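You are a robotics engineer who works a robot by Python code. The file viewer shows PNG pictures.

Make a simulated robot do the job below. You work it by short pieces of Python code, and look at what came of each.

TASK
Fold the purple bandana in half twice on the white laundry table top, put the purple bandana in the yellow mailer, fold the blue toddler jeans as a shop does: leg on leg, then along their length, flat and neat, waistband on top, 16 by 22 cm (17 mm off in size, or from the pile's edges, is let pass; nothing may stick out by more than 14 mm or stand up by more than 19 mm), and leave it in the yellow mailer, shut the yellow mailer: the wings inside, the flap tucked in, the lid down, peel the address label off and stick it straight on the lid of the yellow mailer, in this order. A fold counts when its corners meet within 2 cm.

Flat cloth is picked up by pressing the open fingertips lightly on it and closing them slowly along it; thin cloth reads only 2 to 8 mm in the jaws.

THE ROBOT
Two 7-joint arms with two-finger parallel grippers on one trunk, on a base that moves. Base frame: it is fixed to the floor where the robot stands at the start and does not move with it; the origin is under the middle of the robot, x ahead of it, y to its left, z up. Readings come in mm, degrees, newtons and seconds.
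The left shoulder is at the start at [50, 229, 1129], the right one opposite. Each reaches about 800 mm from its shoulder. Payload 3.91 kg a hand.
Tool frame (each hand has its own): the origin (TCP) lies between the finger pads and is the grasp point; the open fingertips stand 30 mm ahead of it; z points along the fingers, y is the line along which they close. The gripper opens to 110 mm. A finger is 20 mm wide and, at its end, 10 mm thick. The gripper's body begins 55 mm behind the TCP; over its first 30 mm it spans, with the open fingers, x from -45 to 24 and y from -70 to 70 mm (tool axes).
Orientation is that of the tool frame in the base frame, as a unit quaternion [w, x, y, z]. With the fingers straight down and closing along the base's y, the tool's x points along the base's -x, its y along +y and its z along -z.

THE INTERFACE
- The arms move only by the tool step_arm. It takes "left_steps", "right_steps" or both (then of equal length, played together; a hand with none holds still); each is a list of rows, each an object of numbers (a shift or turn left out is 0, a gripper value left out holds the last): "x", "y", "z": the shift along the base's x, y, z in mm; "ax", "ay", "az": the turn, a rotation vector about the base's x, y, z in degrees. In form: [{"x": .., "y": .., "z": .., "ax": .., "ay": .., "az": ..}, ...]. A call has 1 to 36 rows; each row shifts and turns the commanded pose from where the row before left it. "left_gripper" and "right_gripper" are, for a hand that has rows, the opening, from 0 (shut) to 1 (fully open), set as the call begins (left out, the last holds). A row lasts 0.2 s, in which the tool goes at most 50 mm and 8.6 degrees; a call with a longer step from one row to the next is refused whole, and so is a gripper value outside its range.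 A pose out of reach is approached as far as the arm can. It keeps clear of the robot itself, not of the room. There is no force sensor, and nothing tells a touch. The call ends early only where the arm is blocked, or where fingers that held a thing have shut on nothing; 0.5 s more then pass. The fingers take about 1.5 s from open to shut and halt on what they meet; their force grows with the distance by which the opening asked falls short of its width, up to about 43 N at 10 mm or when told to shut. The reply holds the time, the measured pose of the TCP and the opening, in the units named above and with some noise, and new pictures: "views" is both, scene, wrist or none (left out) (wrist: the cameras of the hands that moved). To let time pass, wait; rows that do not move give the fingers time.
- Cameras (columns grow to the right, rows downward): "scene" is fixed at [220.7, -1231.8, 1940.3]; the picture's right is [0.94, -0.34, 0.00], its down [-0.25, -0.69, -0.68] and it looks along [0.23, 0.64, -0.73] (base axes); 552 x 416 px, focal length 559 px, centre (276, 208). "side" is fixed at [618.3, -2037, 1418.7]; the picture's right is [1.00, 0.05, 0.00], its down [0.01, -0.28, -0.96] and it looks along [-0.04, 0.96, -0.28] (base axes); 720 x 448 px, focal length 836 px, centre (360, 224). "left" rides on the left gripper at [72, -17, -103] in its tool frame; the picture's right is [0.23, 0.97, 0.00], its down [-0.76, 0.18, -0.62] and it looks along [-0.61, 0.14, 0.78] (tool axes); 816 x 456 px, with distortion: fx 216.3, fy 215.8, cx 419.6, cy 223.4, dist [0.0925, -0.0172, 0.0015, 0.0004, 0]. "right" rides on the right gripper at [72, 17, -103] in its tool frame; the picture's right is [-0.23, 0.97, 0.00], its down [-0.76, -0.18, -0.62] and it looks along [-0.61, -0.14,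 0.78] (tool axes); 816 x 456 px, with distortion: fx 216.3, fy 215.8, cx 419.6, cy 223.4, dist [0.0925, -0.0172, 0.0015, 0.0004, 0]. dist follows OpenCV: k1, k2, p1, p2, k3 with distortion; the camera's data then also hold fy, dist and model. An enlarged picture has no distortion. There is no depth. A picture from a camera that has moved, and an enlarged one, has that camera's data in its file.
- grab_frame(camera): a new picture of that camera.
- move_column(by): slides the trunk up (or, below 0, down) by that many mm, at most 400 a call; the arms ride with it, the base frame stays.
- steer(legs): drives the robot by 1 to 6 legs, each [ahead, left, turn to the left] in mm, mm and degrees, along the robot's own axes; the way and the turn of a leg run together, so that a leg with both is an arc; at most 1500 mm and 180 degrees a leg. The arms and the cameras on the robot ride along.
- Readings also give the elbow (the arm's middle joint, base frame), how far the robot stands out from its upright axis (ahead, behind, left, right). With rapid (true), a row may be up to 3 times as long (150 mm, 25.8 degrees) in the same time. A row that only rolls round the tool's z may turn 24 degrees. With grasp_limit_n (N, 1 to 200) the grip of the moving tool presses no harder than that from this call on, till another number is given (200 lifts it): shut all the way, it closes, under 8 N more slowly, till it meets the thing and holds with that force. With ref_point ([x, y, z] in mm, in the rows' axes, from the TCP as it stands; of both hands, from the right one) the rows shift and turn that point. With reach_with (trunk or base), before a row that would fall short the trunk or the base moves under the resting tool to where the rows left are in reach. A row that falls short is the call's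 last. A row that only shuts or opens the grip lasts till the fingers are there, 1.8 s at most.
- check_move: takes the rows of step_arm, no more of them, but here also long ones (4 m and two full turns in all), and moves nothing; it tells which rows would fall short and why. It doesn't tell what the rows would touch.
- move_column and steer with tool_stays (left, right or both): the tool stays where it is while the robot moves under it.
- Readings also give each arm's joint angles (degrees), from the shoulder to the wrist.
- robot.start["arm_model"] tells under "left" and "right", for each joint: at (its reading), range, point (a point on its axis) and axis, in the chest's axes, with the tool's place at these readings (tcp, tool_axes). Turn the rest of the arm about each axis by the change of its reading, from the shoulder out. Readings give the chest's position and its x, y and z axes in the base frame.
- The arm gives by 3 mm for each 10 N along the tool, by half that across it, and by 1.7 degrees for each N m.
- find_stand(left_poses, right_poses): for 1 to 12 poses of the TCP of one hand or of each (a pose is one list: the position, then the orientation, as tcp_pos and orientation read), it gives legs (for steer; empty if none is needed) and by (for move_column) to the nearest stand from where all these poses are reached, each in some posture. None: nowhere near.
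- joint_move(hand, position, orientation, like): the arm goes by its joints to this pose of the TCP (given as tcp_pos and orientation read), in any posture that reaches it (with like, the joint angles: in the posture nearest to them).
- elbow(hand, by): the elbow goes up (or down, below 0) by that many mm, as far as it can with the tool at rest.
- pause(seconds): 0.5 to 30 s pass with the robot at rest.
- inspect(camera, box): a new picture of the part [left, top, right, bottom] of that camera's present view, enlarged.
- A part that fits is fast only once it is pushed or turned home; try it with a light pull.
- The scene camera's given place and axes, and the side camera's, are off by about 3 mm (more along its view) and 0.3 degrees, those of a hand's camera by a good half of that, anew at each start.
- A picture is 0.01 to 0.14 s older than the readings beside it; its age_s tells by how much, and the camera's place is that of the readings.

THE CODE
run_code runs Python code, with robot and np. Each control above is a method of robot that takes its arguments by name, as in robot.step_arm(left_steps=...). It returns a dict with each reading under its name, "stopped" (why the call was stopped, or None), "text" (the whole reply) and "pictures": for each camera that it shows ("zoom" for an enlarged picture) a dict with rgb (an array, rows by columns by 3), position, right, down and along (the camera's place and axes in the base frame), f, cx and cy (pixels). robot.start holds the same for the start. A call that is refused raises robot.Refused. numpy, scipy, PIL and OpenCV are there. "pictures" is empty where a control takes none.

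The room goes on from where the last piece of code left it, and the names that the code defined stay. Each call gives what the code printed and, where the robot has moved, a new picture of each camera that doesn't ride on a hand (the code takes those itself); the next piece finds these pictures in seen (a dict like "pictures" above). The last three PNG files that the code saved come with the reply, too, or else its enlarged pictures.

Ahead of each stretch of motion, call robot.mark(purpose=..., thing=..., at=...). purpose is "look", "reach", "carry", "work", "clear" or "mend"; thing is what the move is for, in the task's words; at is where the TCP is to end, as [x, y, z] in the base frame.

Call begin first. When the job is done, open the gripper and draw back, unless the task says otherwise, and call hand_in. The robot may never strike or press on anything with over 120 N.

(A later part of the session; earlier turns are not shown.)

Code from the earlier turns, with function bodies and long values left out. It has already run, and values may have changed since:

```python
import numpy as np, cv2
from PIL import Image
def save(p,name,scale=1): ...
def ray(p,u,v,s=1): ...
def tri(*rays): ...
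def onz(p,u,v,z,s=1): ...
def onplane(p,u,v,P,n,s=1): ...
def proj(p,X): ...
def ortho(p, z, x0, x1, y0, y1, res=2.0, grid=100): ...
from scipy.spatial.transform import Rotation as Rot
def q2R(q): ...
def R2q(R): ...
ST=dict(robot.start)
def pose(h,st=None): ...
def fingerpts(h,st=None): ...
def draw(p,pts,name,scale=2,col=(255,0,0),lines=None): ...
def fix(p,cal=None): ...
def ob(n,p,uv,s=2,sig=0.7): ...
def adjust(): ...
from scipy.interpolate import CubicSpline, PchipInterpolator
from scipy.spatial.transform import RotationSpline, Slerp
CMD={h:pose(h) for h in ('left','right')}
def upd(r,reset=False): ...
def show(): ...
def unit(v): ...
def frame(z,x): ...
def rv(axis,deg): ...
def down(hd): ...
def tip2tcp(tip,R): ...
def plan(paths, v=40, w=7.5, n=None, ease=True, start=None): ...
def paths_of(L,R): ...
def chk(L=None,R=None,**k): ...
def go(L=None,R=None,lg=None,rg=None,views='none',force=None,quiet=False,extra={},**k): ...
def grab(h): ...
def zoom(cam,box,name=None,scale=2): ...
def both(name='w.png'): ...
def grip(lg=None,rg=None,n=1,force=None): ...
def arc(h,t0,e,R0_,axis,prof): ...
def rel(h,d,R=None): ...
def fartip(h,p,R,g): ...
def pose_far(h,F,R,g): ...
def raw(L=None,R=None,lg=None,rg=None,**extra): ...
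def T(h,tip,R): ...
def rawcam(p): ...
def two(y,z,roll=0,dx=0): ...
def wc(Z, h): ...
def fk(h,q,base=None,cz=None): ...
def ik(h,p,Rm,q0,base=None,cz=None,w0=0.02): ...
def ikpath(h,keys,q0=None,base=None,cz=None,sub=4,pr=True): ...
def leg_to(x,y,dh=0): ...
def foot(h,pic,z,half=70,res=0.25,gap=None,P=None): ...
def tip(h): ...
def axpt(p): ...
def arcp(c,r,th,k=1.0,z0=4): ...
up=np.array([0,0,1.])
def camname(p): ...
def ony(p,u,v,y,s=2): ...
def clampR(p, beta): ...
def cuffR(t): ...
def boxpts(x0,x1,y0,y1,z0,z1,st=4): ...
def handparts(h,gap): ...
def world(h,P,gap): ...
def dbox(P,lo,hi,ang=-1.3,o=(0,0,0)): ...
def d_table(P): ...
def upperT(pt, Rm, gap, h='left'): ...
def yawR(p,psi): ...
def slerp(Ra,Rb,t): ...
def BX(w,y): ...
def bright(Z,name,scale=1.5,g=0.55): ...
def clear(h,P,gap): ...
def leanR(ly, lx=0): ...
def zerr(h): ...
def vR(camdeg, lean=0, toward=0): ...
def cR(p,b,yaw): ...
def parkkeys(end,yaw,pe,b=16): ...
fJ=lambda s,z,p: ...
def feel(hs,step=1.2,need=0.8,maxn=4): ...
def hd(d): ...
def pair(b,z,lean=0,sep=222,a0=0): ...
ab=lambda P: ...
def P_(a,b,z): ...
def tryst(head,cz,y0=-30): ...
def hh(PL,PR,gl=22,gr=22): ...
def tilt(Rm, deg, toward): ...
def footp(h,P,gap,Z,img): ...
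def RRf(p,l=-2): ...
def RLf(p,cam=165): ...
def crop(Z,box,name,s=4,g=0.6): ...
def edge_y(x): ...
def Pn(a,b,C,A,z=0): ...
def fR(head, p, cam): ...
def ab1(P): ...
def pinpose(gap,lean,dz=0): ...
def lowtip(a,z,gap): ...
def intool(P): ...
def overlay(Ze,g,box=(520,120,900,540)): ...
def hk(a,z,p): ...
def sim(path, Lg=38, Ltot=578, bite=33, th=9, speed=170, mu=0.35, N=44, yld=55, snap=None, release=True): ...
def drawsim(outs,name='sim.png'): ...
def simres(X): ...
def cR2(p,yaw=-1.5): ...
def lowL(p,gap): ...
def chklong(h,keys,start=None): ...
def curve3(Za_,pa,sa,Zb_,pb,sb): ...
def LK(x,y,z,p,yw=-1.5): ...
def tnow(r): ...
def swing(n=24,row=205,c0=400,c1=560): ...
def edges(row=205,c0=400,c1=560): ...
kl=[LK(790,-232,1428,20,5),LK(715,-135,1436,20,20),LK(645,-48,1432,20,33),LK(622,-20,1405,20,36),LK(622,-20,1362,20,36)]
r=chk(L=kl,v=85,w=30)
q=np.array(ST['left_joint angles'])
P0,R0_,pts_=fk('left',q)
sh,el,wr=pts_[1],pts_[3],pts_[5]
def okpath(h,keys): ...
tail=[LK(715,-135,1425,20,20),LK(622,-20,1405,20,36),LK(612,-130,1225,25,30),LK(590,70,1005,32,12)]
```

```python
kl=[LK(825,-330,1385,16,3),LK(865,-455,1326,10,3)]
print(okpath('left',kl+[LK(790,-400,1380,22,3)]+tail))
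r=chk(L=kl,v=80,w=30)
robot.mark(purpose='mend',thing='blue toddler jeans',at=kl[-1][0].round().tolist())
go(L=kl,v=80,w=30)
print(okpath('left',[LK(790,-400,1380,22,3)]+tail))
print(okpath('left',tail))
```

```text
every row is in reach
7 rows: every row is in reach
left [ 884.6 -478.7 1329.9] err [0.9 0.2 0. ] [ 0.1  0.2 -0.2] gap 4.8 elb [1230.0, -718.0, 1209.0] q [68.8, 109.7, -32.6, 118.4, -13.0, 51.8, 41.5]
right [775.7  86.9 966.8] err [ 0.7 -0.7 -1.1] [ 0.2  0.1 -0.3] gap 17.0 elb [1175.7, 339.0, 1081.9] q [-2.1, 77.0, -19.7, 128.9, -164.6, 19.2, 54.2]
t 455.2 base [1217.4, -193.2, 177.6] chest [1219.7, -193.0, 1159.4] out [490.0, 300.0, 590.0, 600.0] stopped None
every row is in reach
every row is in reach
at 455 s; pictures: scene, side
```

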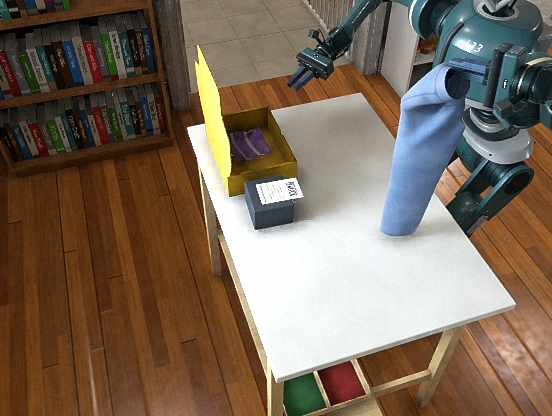

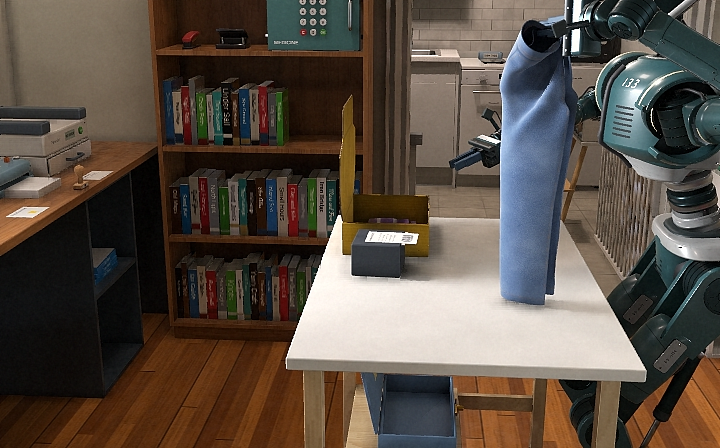

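```python
kl=[LK(850,-452,1340,10,3),LK(800,-430,1355,14,3),LK(770,-390,1385,30,3),LK(765,-360,1402,48,3)]
print(okpath('left',kl+[LK(740,-200,1440,35,10),LK(650,-70,1435,25,20),LK(610,-15,1350,38,15),LK(605,-120,1225,40,12),LK(590,70,1005,35,8)]))
r=chk(L=kl,v=50,w=18)
if 'every row' in r['text']:
    robot.mark(purpose='carry',thing='blue toddler jeans',at=kl[-1][0].round().tolist())
    go(L=kl,v=50,w=18)
    Zs=zoom('side',[420,0,580,280],'zs.png',1); bright(Zs,'zs.png',2,0.7)
    Zc=zoom('scene',[300,0,460,240],'zc.png',1); bright(Zc,'zc.png',2.2,0.7)
    Zb=zoom('left',[200,0,620,300],'zb.png',1); bright(Zb,'zb.png',1.5,0.6)
```

```text
every row is in reach
9 rows: every row is in reach
left [ 783.8 -374.3 1421.2] err [0.3 1.4 0.4] [0.2 0.1 0.3] gap 4.8 elb [940.1, -606.0, 1276.8] q [115.1, 41.6, -43.7, 84.4, -78.7, 103.2, 72.8]
right [775.7  86.7 966.8] err [ 0.7 -0.9 -1.1] [ 0.2  0.1 -0.3] gap 17.0 elb [1176.0, 338.1, 1081.8] q [-2.4, 76.6, -19.6, 128.7, -164.6, 19.1, 53.8]
t 460.6 base [1217.4, -193.2, 177.6] chest [1219.7, -193.0, 1161.2] out [490.0, 300.0, 500.0, 600.0] stopped None
at 462 s; pictures: scene, side, zs.png, zc.png, zb.png
```

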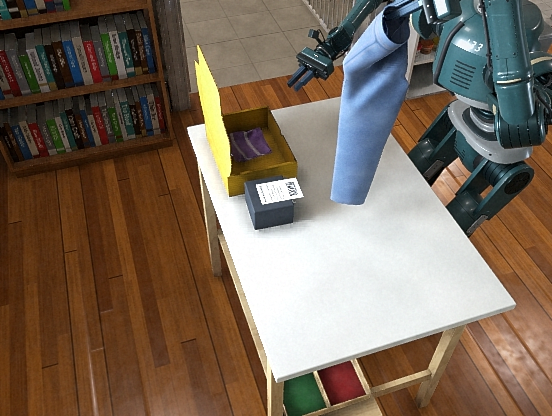

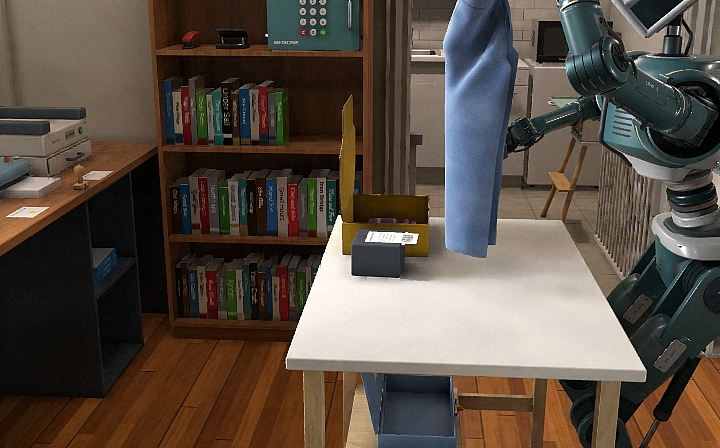

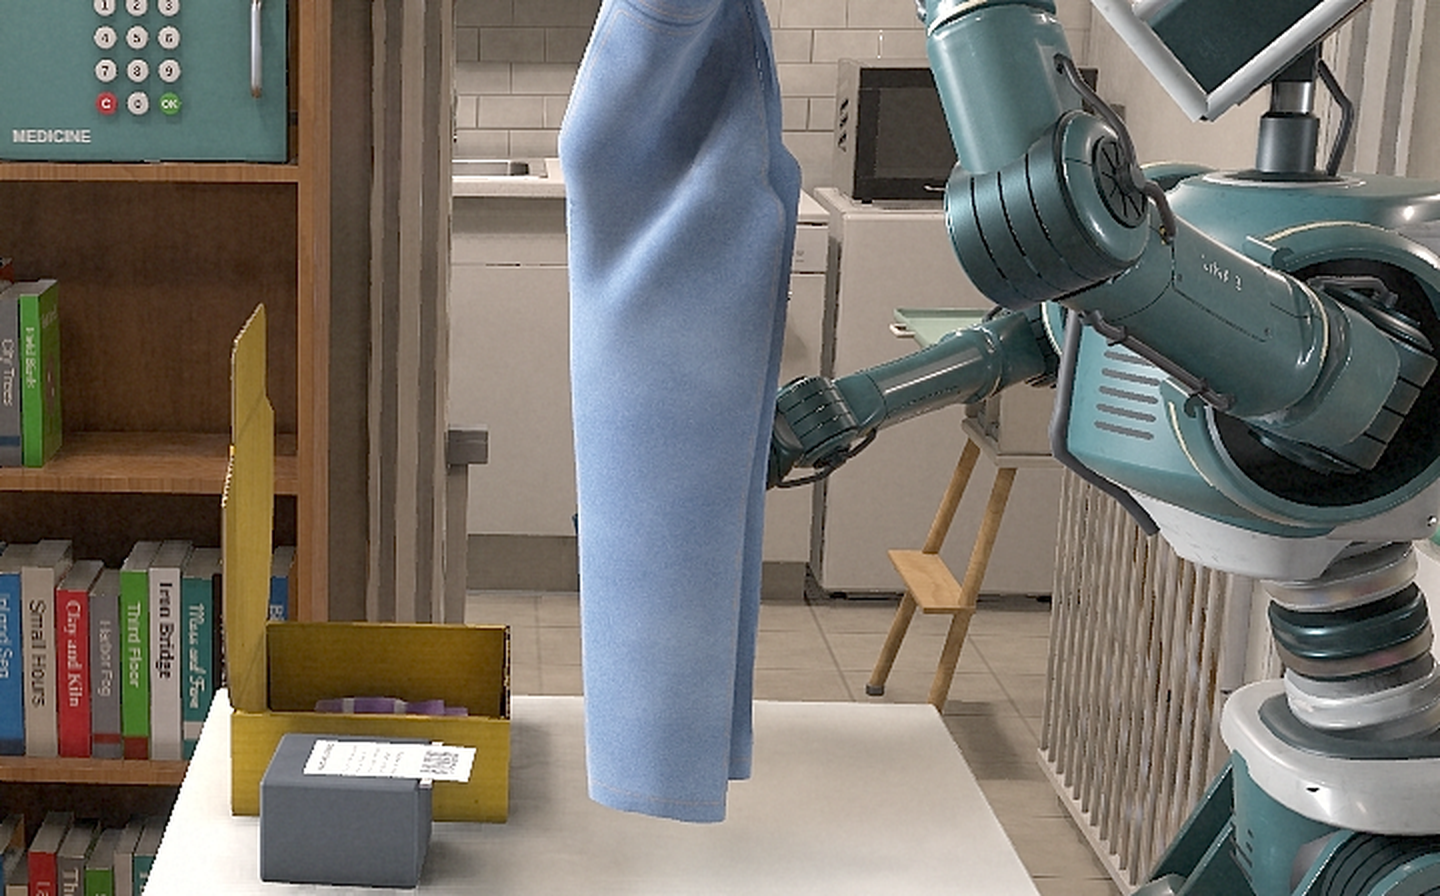

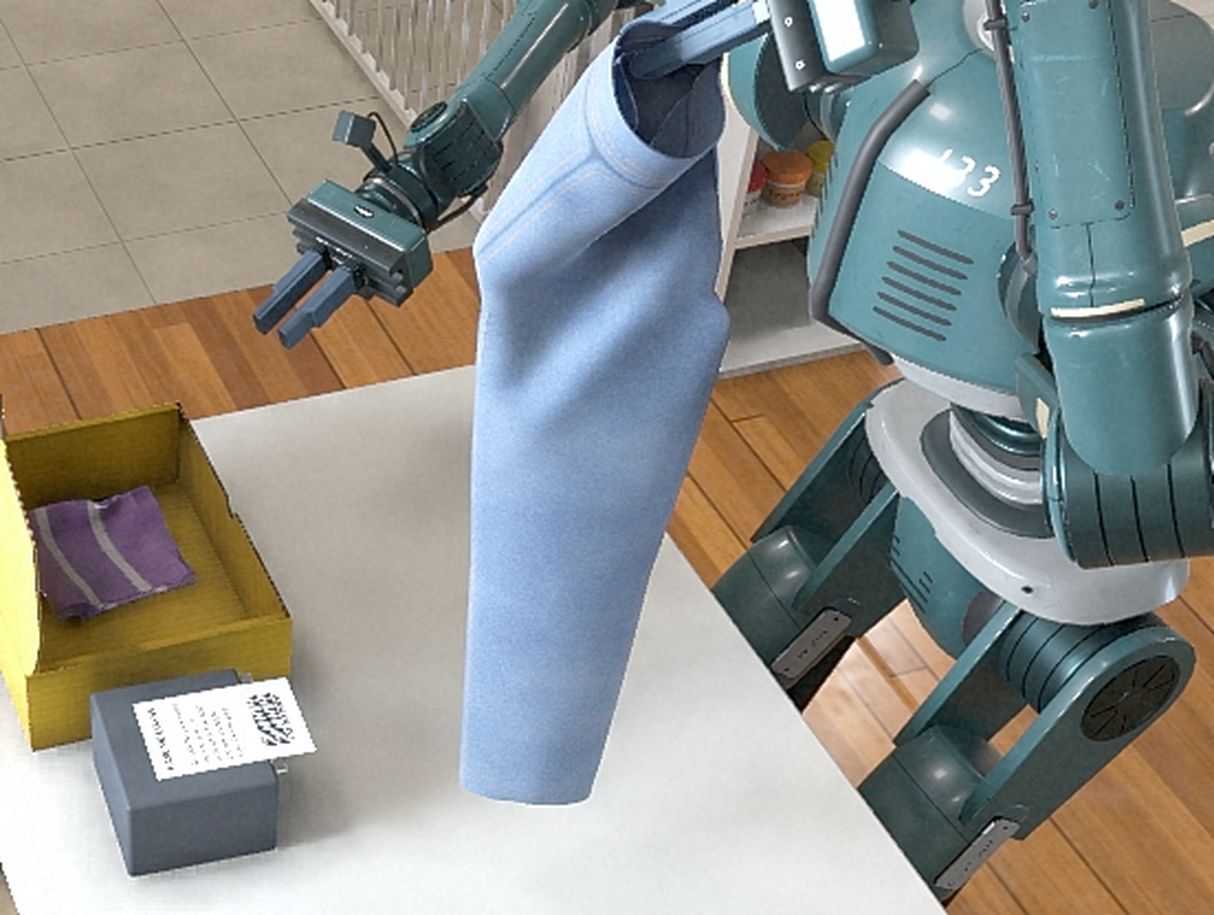

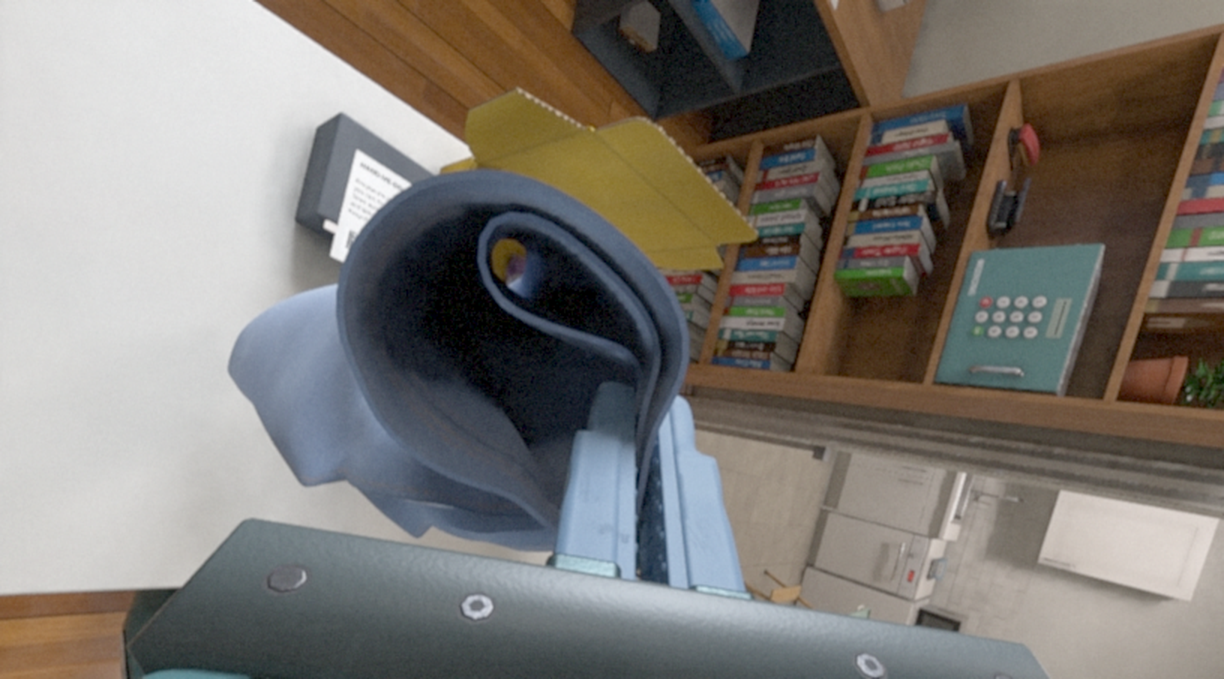

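```python
t=tip('left'); print(t)
for n,s,c in [('lo in',(590,798),(459,783)),('lo out',(725,820),(590,797)),('crotch',(560,155),(475,255)),('hip',(790,215),(730,322))]:
    p,e=tri(ray(Zs,*s,2),ray(Zc,*c,2.2)); print(n,p,e,(p-t).round())
Zr=zoom('right',[40,60,300,290],'zr.png',1); bright(Zr,'zr.png',1.6,0.5)
```

```text
[ 765.16132488 -358.63388809 1402.505539  ]
lo in [ 731.7 -346.7  864.6] [1.2, 1.2] [ -33.   12. -538.]
lo out [ 814.4 -386.6  863. ] [3.4, 3.4] [  49.  -28. -540.]
crotch [ 702.9 -334.6 1283. ] [1.9, 1.9] [ -62.   24. -120.]
hip [ 836.1 -395.6 1251.1] [1.4, 1.4] [  71.  -37. -151.]
at 465 s; pictures: zr.png
```

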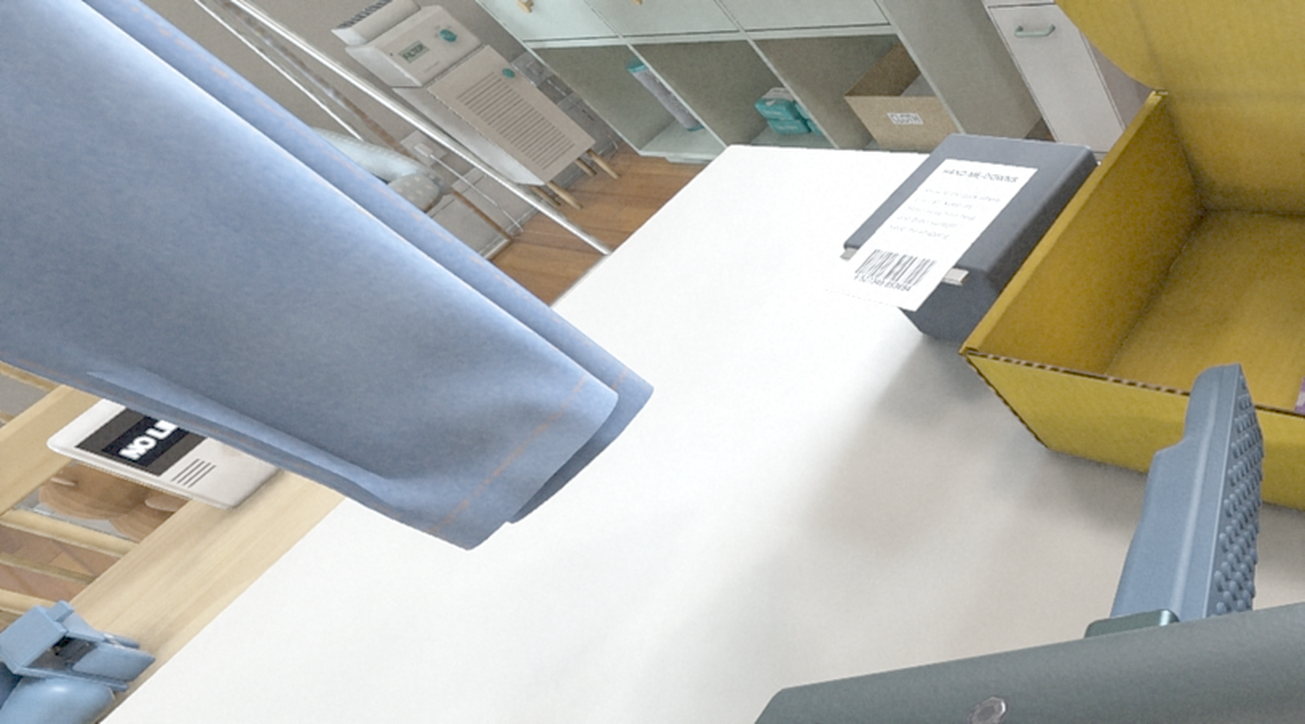

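```python
def trypath(L_,dz=0): 
    ks=[LK(*a) for a in L_]; return okpath('left',[(p-up*dz,R_) for p,R_ in ks])[:200]
A_=[(750,-250,1422,42,12),(690,-120,1426,32,24),(615,-35,1422,25,33),(580,-12,1385,28,32),(578,-5,1335,32,31)]
B_=[(577,-70,1285,36,30),(576,-125,1222,40,29),(577,-20,1115,40,27),(579,55,1040,35,25),(580,85,1003,32,22),(578,30,920,45,14),(576,-25,865,58,6),(575,-70,825,68,0)]
for dz in (0,40,70): print(dz,trypath(A_+B_,dz))
```

```text
0 every row is in reach
40 every row is in reach
70 every row is in reach
at 467 s; pictures: scene, side
```

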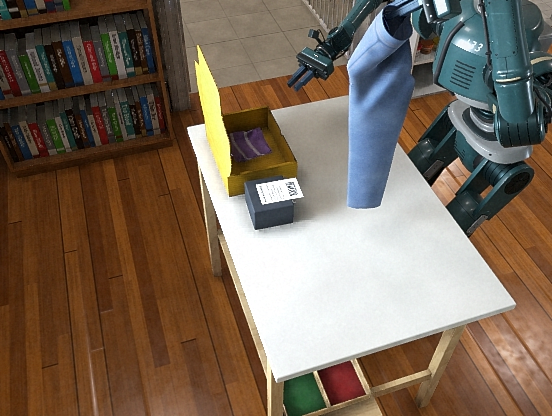

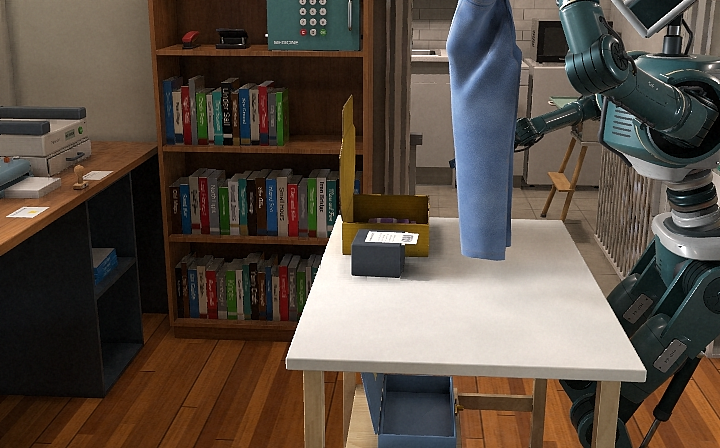

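```python
def smooth(h,keys,N,prof='cos'):
    ks=[CMD[h]]+list(keys)
    seg=[max(np.linalg.norm(ks[i+1][0]-ks[i][0]),4*np.degrees(Rot.from_matrix(ks[i+1][1]@ks[i][1].T).magnitude()))+1e-3 for i in range(len(ks)-1)]
    T_=np.r_[0,np.cumsum(seg)]; fp=PchipInterpolator(T_,np.array([k[0] for k in ks])); fr=Slerp(T_,Rot.from_matrix(np.array([k[1] for k in ks])))
    u=np.arange(1,N+1)/N
    if prof=='cos': s=u-np.sin(2*np.pi*u)/(2*np.pi)
    else:
        m=min(5,N//3); w_=np.ones(N); ramp=(1-np.cos(np.pi*(np.arange(m)+0.7)/(m+0.4)))/2; w_[:m]=ramp; w_[N-m:]=ramp[::-1]; s=np.cumsum(w_)/w_.sum()
    ts=np.clip(s*T_[-1],0,T_[-1]); return [(p,R_) for p,R_ in zip(fp(ts),fr(ts).as_matrix())]
ks=smooth('left',[LK(*a) for a in [(752,-270,1422,44,10),(700,-175,1428,37,21),(630,-108,1426,32,30),(588,-92,1395,32,31),(579,-88,1333,32,31)]],32,'trap')
t=okpath('left',ks); print(t)
if 'every row' in t:
    robot.mark(purpose='carry',thing='blue toddler jeans',at=ks[-1][0].round().tolist())
    raw(L=ks)
    Zr=zoom('right',[280,0,600,260],'zr.png',1); bright(Zr,'zr.png',1.5,0.55)
    Zc=zoom('scene',[200,0,330,200],'zc.png',1); bright(Zc,'zc.png',2.2,0.7)
    Zs=zoom('side',[320,0,480,270],'zs.png',1); bright(Zs,'zs.png',2,0.7)
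```

```text
every row is in reach
left [ 606.1  -97.7 1345.7] err [-0.   1.  -0.5] [-0.2 -0.2  0.1] gap 4.8 elb [875.2, -405.8, 1284.1] q [111.9, 3.0, -68.8, 60.8, -117.3, 68.7, 109.9]
right [775.6  86.8 966.8] err [ 0.6 -0.8 -1.1] [ 0.2  0.1 -0.3] gap 17.0 elb [1176.0, 338.1, 1081.8] q [-2.4, 76.6, -19.6, 128.7, -164.6, 19.1, 53.8]
t 476.8 base [1217.4, -193.2, 177.6] chest [1219.6, -192.9, 1161.2] out [650.0, 300.0, 300.0, 600.0] stopped None
at 478 s; pictures: scene, side, zr.png, zc.png, zs.png
```

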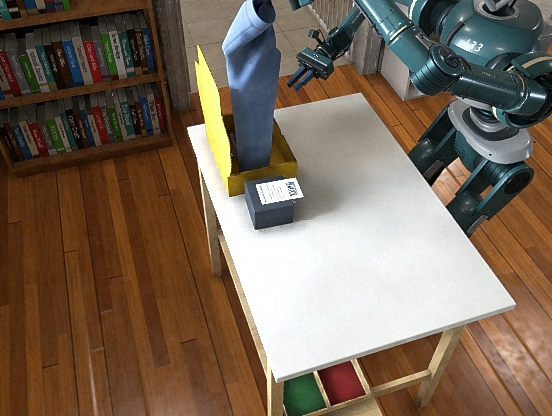

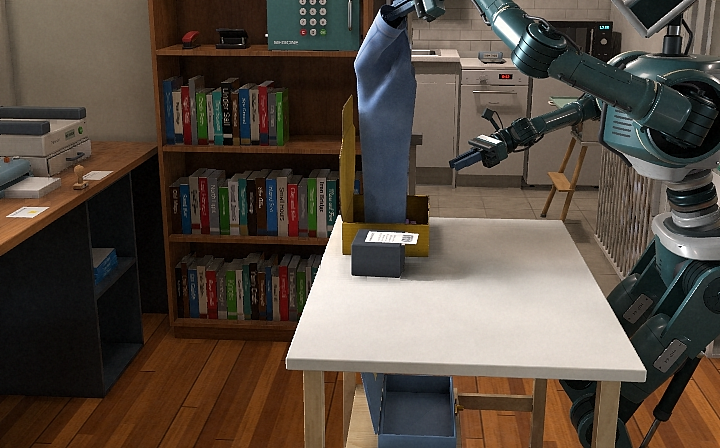

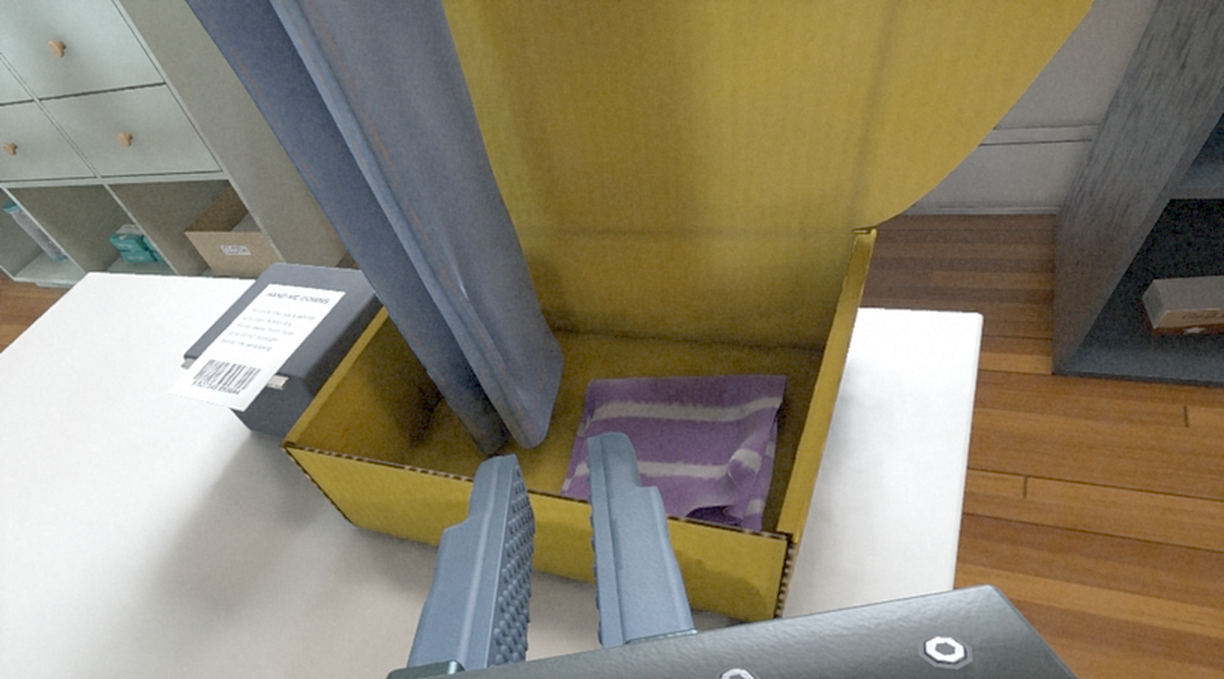

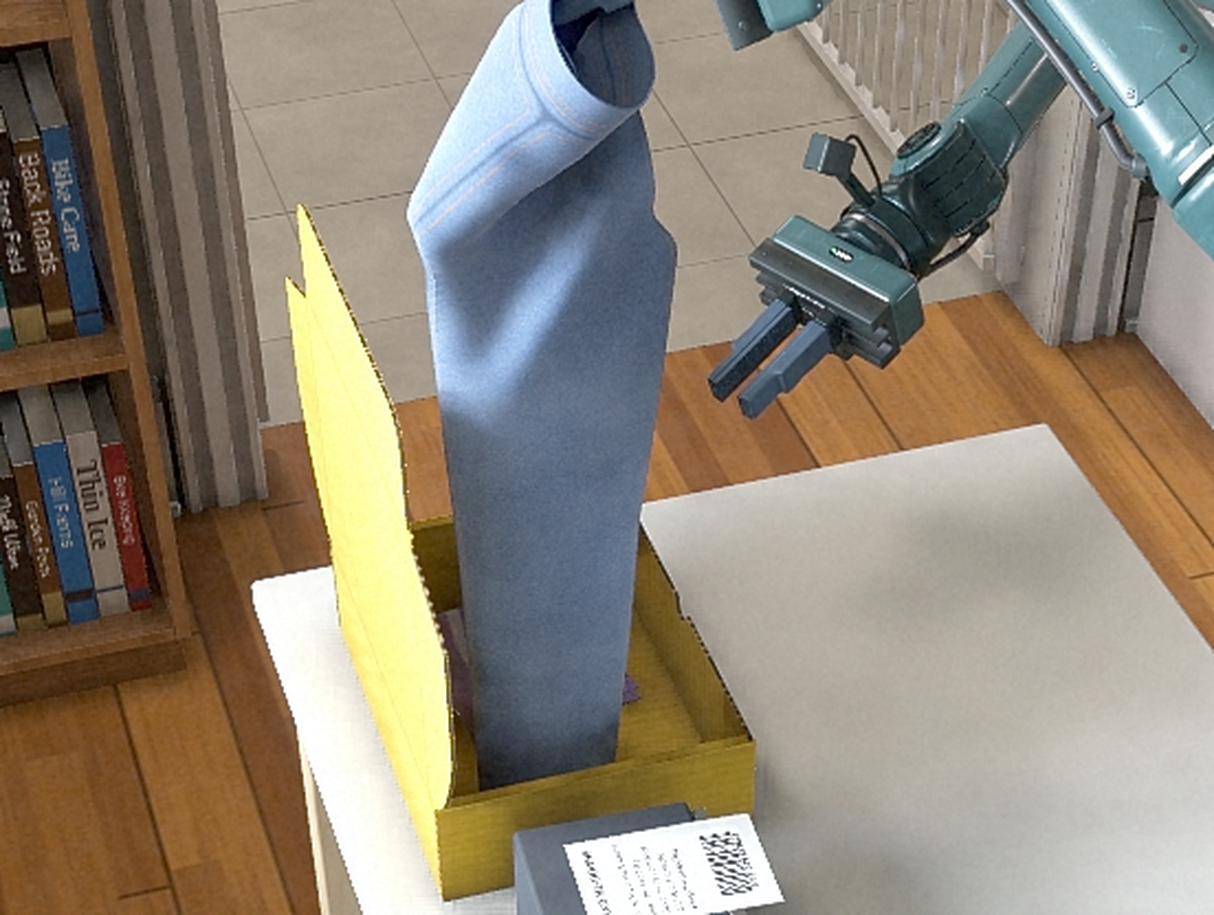

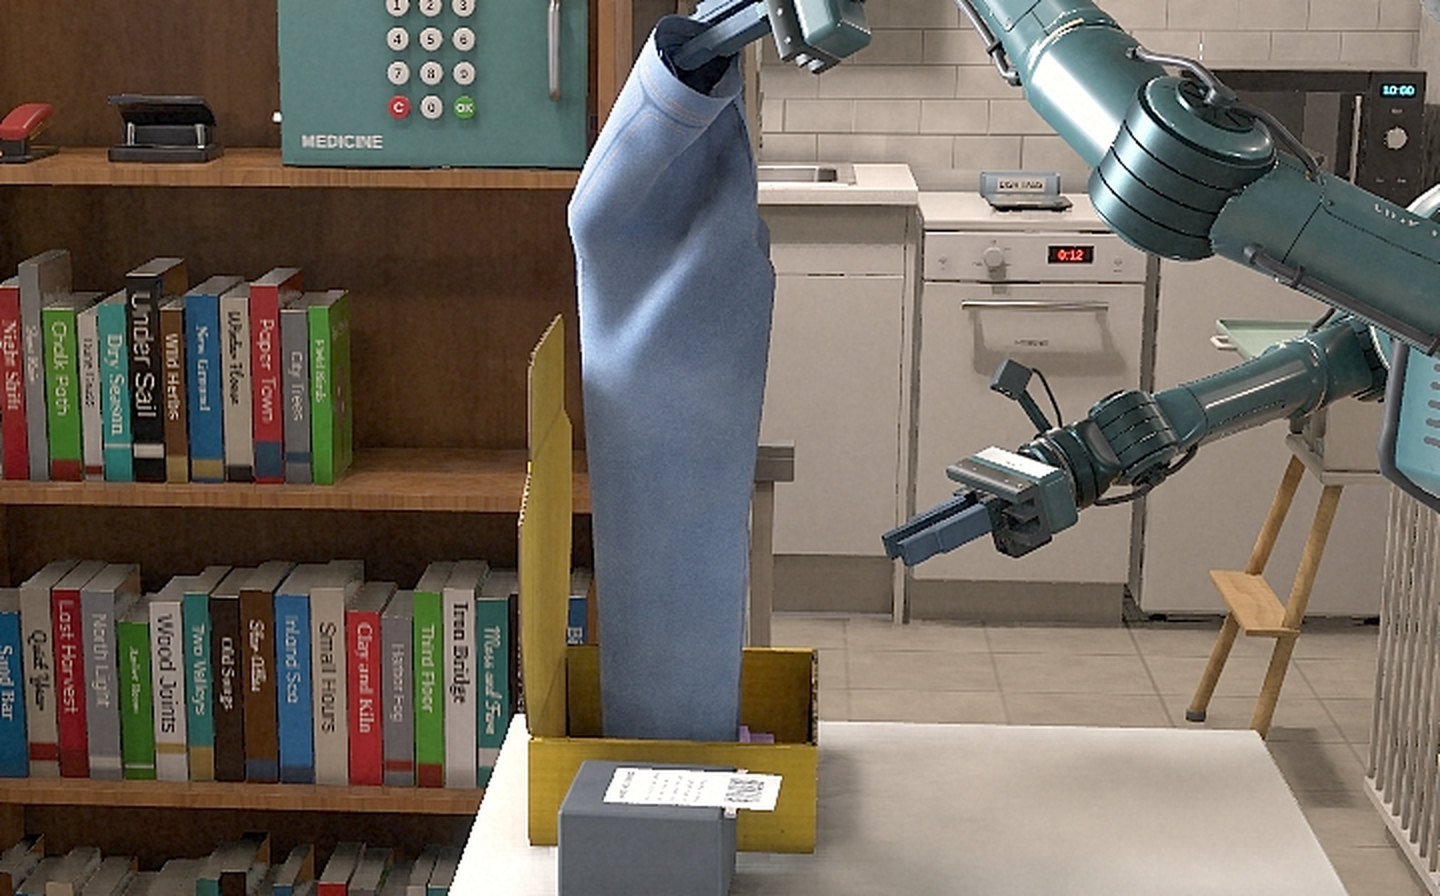

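```python
Wr=wc(Zr,'right'); t=tip('left'); print(t)
for n,uv in [('up out',(535,447)),('up in',(563,357)),('lo out',(487,455))]: print(n,[onz(Wr,*uv,z,1.5) for z in (786,800)])
for n,s,c in [('crotch',(568,210),(408,215)),('hip',(775,270),(678,245))]:
    p,e=tri(ray(Zs,*s,2),ray(Zc,*c,2.2)); print(n,p,e,(p-t).round())
for uv in [(603,735),(739,735),(590,500),(755,500),(580,350),(768,350)]: print(uv,ony(Zs,*uv,-75,2))
Zq=zoom('right',[360,100,470,190],'zq.png',1); bright(Zq,'zq.png',1.5,0.45)
```

```text
[ 579.00533198  -87.09209699 1332.37536718]
up out [array([603.6, -34.8, 786. ]), array([615.2, -26.5, 800. ])]
up in [array([519.6, -45.7, 786. ]), array([535.4, -36.8, 800. ])]
lo out [array([615.4, -65.2, 786. ]), array([626.3, -55.3, 800. ])]
crotch [ 505.4  -81.6 1226.6] [0.5, 0.5] [ -74.    5. -106.]
hip [ 649.7  -95.4 1187.5] [0.7, 0.7] [  71.   -8. -145.]
(603, 735) [531. -75. 844.]
(739, 735) [631. -75. 846.]
(590, 500) [ 521.  -75. 1020.]
(755, 500) [ 640.  -75. 1022.]
(580, 350) [ 514.  -75. 1128.]
(768, 350) [ 647.  -75. 1129.]
at 480 s; pictures: zq.png
```

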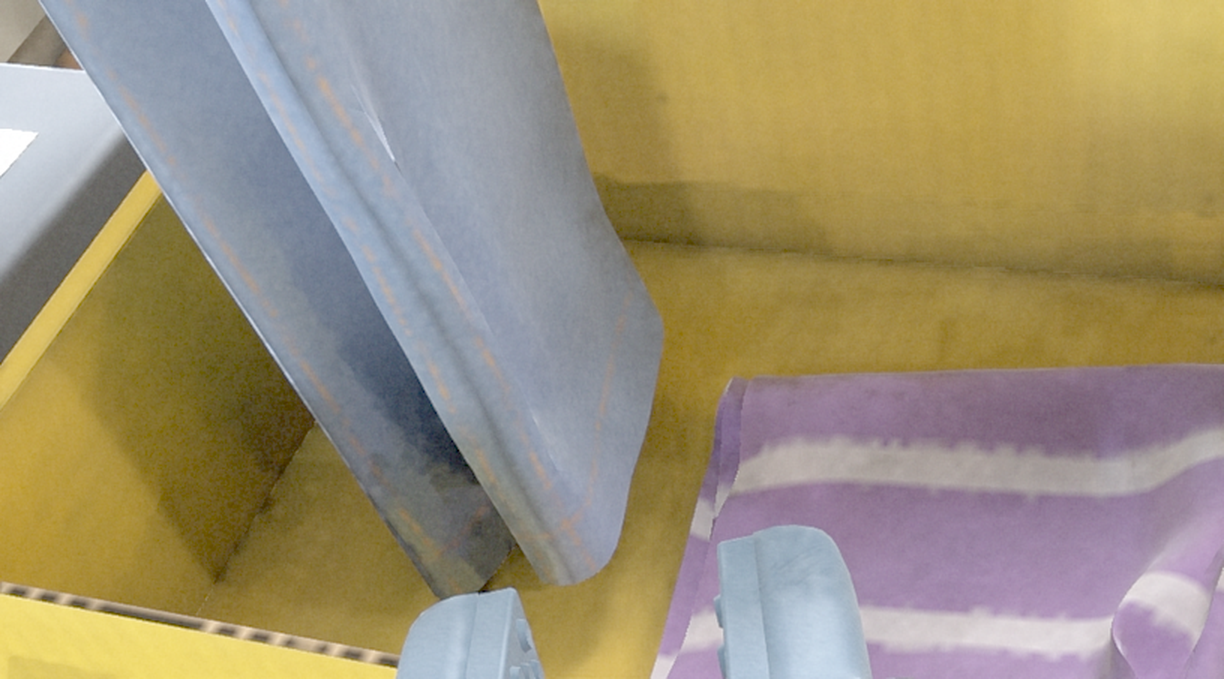

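```python
import time
ims=[]
for i in range(4):
    upd(robot.pause(seconds=0.5))
    Zq=zoom('right',[360,100,470,190],None,1); Wq=wc(Zq,'right')
    im=(255*(np.asarray(Zq['rgb'])/255.)**0.5).astype(np.uint8); ims.append(im[150:453,150:600]); print(ST['time'],edges(190,340,440))
Image.fromarray(np.vstack([np.hstack(ims[:2]),np.hstack(ims[2:])])).resize((1350,909)).save('m.png')
```

```text
480.5 (358, 402)
481.1 (358, 403)
481.7 (375, 403)
482.2 (371, 403)
at 482 s; pictures: scene, side, m.png
```

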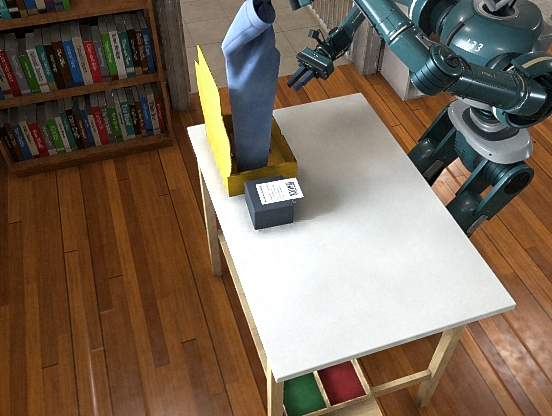

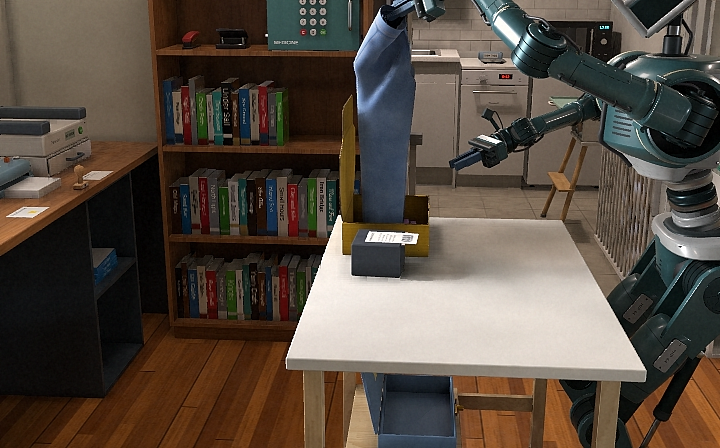

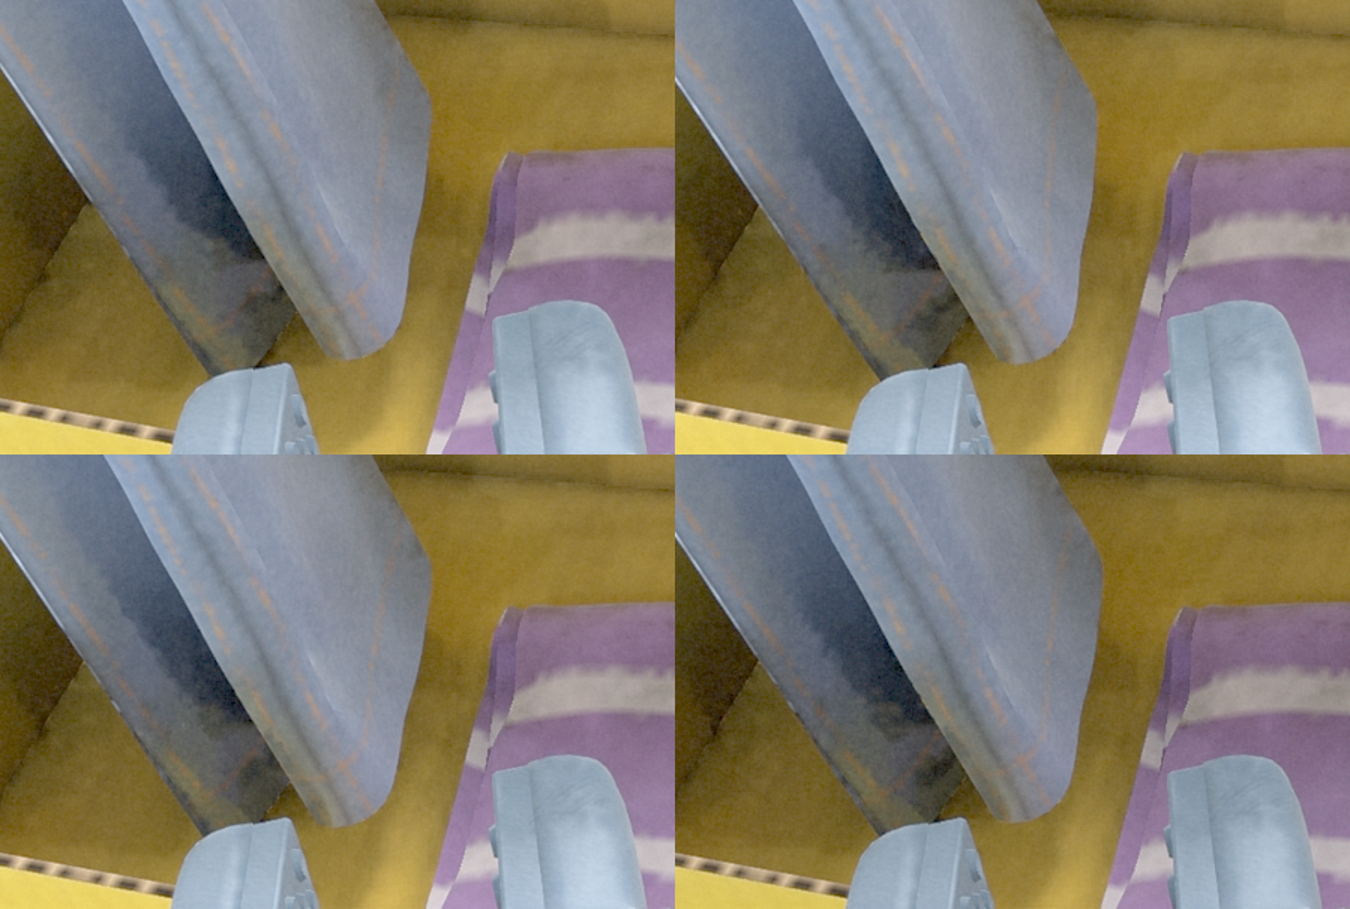

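```python
Zs=zoom('side',[340,150,440,240],'zs.png',1); bright(Zs,'zs.png',2,0.55)
Zq=zoom('right',[330,20,480,200],'zq.png',1); bright(Zq,'zq.png',1.5,0.45)
Zc=zoom('scene',[220,100,300,185],'zc.png',1); bright(Zc,'zc.png',2,0.55)
```

```text
at 482 s; pictures: zs.png, zq.png, zc.png
```

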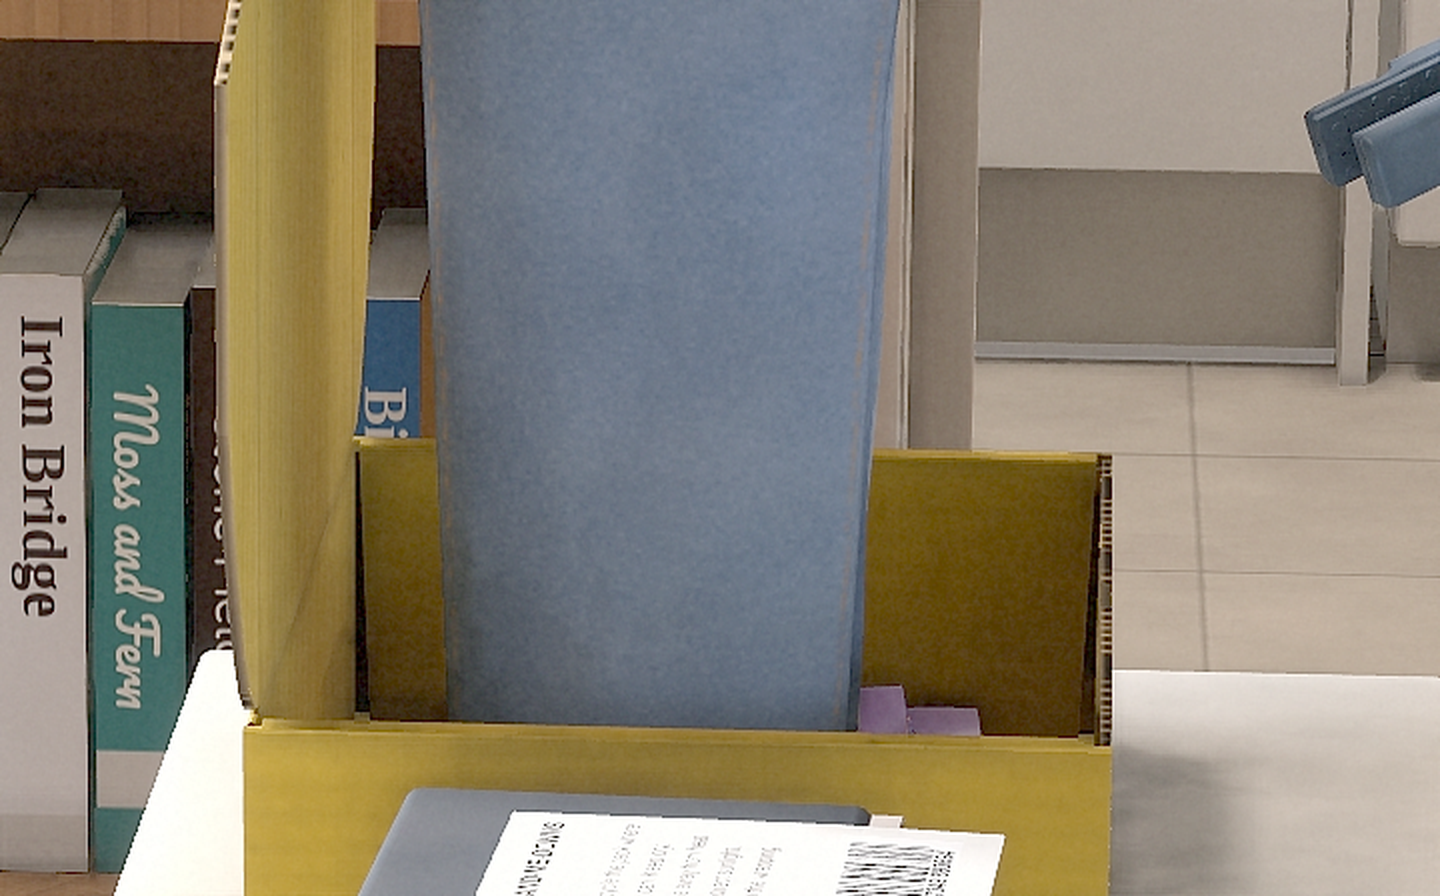

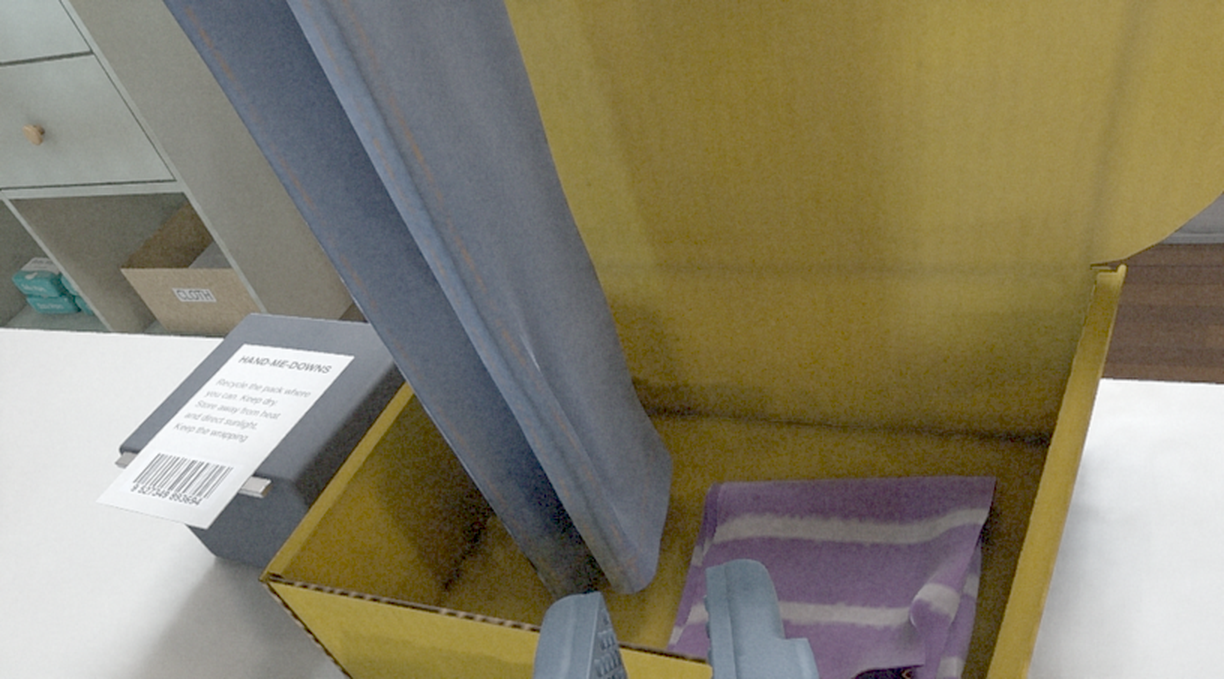

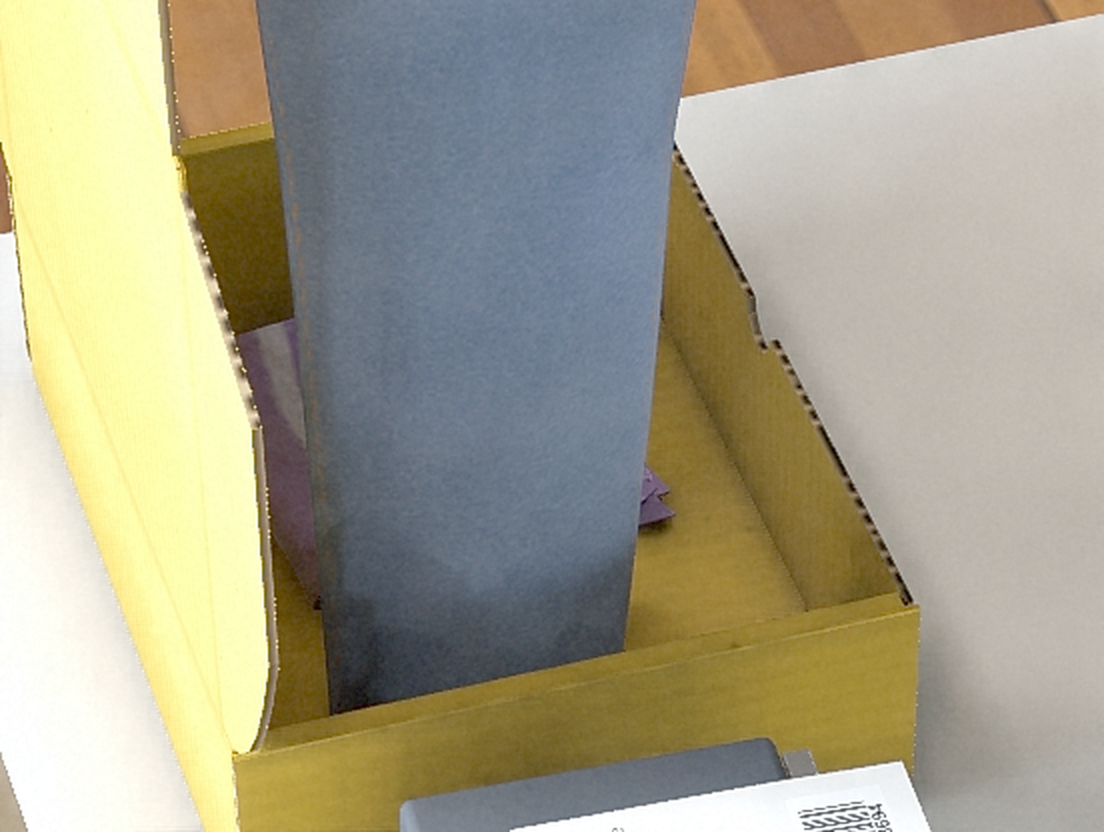

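```python
Wq=wc(Zq,'right')
def edgeplane(Z,u1,u2,s):
    o,d1=ray(Z,*u1,s); _,d2=ray(Z,*u2,s); n=np.cross(d1,d2); return o,n/np.linalg.norm(n)
def hit(Z,uv,s,pl):
    o,d=ray(Z,*uv,s); return (o+d*((pl[0]-o)@pl[1])/(d@pl[1])).round()
lo_out=edgeplane(Zs,(884,150),(848,725),2); up_out=edgeplane(Zs,(888,200),(858,725),2); inn=edgeplane(Zs,(432,200),(449,715),2)
print('lower outer',[hit(Wq,u,1.5,lo_out) for u in [(165,0),(330,265),(470,480),(552,597)]])
print('upper outer',[hit(Wq,u,1.5,up_out) for u in [(320,0),(450,270),(560,470),(630,592)]])
print('upper inner',[hit(Wq,u,1.5,inn) for u in [(505,0),(590,250),(640,400),(673,458)]])
print('lower edges, scene+side',[hit(Zc,u,2,lo_out) for u in [(690,50),(655,350),(624,645)]],[hit(Zc,u,2,inn) for u in [(262,50),(298,350),(330,705)]])
print('check on the bandana',onz(Wq,708,486,790,1.5),onz(Wq,995,477,800,1.5),'box corner',onz(Wq,262,578,858.5,1.5),onz(Wq,1125,268,858.5,1.5))
```

```text
lower outer [array([ 631.,  -85., 1008.]), array([628., -82., 943.]), array([625., -74., 858.]), array([622., -65., 790.])]
upper outer [array([ 633.,  -39., 1005.]), array([631., -37., 943.]), array([628., -29., 870.]), array([626., -20., 806.])]
upper inner [array([521., -63., 965.]), array([523., -56., 886.]), array([525., -51., 819.]), array([526., -42., 787.])]
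lower edges, scene+side [array([ 632.,  -97., 1036.]), array([627., -81., 921.]), array([622., -67., 794.])] [array([ 519.,  -74., 1049.]), array([523., -78., 947.]), array([527., -71., 803.])]
check on the bandana [545.6 -16.3 790. ] [537.6 108.  800. ] box corner [ 684.4 -136.9  858.5] [492.3 139.2 858.5]
at 482 s; pictures: none, as the robot has not moved
```

```python
ks=smooth('left',[LK(584,-72,1346,32,30),LK(598,-10,1350,31,29),LK(603,8,1346,31,29)],18)
ks2=[LK(603,8,1338,31,29),LK(603,8,1331,31,29)]
t=okpath('left',ks+ks2); print(t)
if 'every row' in t:
    robot.mark(purpose='work',thing='blue toddler jeans',at=ks2[-1][0].round().tolist())
    raw(L=ks+[LK(603,8,1342,31,29),LK(603,8,1338,31,29),LK(603,8,1334,31,29),LK(603,8,1331,31,29)])
    Zq=zoom('right',[380,90,530,220],'zq.png',1); bright(Zq,'zq.png',1.5,0.45)
    Zc=zoom('scene',[220,100,300,185],'zc.png',1); bright(Zc,'zc.png',2,0.55)
```

```text
every row is in reach
left [ 630.5   -2.8 1343.4] err [ 0.7  0.9 -0.4] [-0.2 -0.1 -0. ] gap 4.8 elb [893.9, -328.0, 1292.1] q [114.6, -11.7, -69.8, 48.0, -118.8, 65.3, 112.0]
right [775.6  86.8 966.8] err [ 0.6 -0.8 -1.1] [ 0.2  0.1 -0.3] gap 17.0 elb [1176.0, 338.1, 1081.8] q [-2.4, 76.6, -19.6, 128.7, -164.6, 19.1, 53.8]
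t 486.9 base [1217.4, -193.2, 177.6] chest [1219.6, -192.9, 1161.2] out [630.0, 300.0, 300.0, 600.0] stopped None
at 487 s; pictures: scene, side, zq.png, zc.png
```

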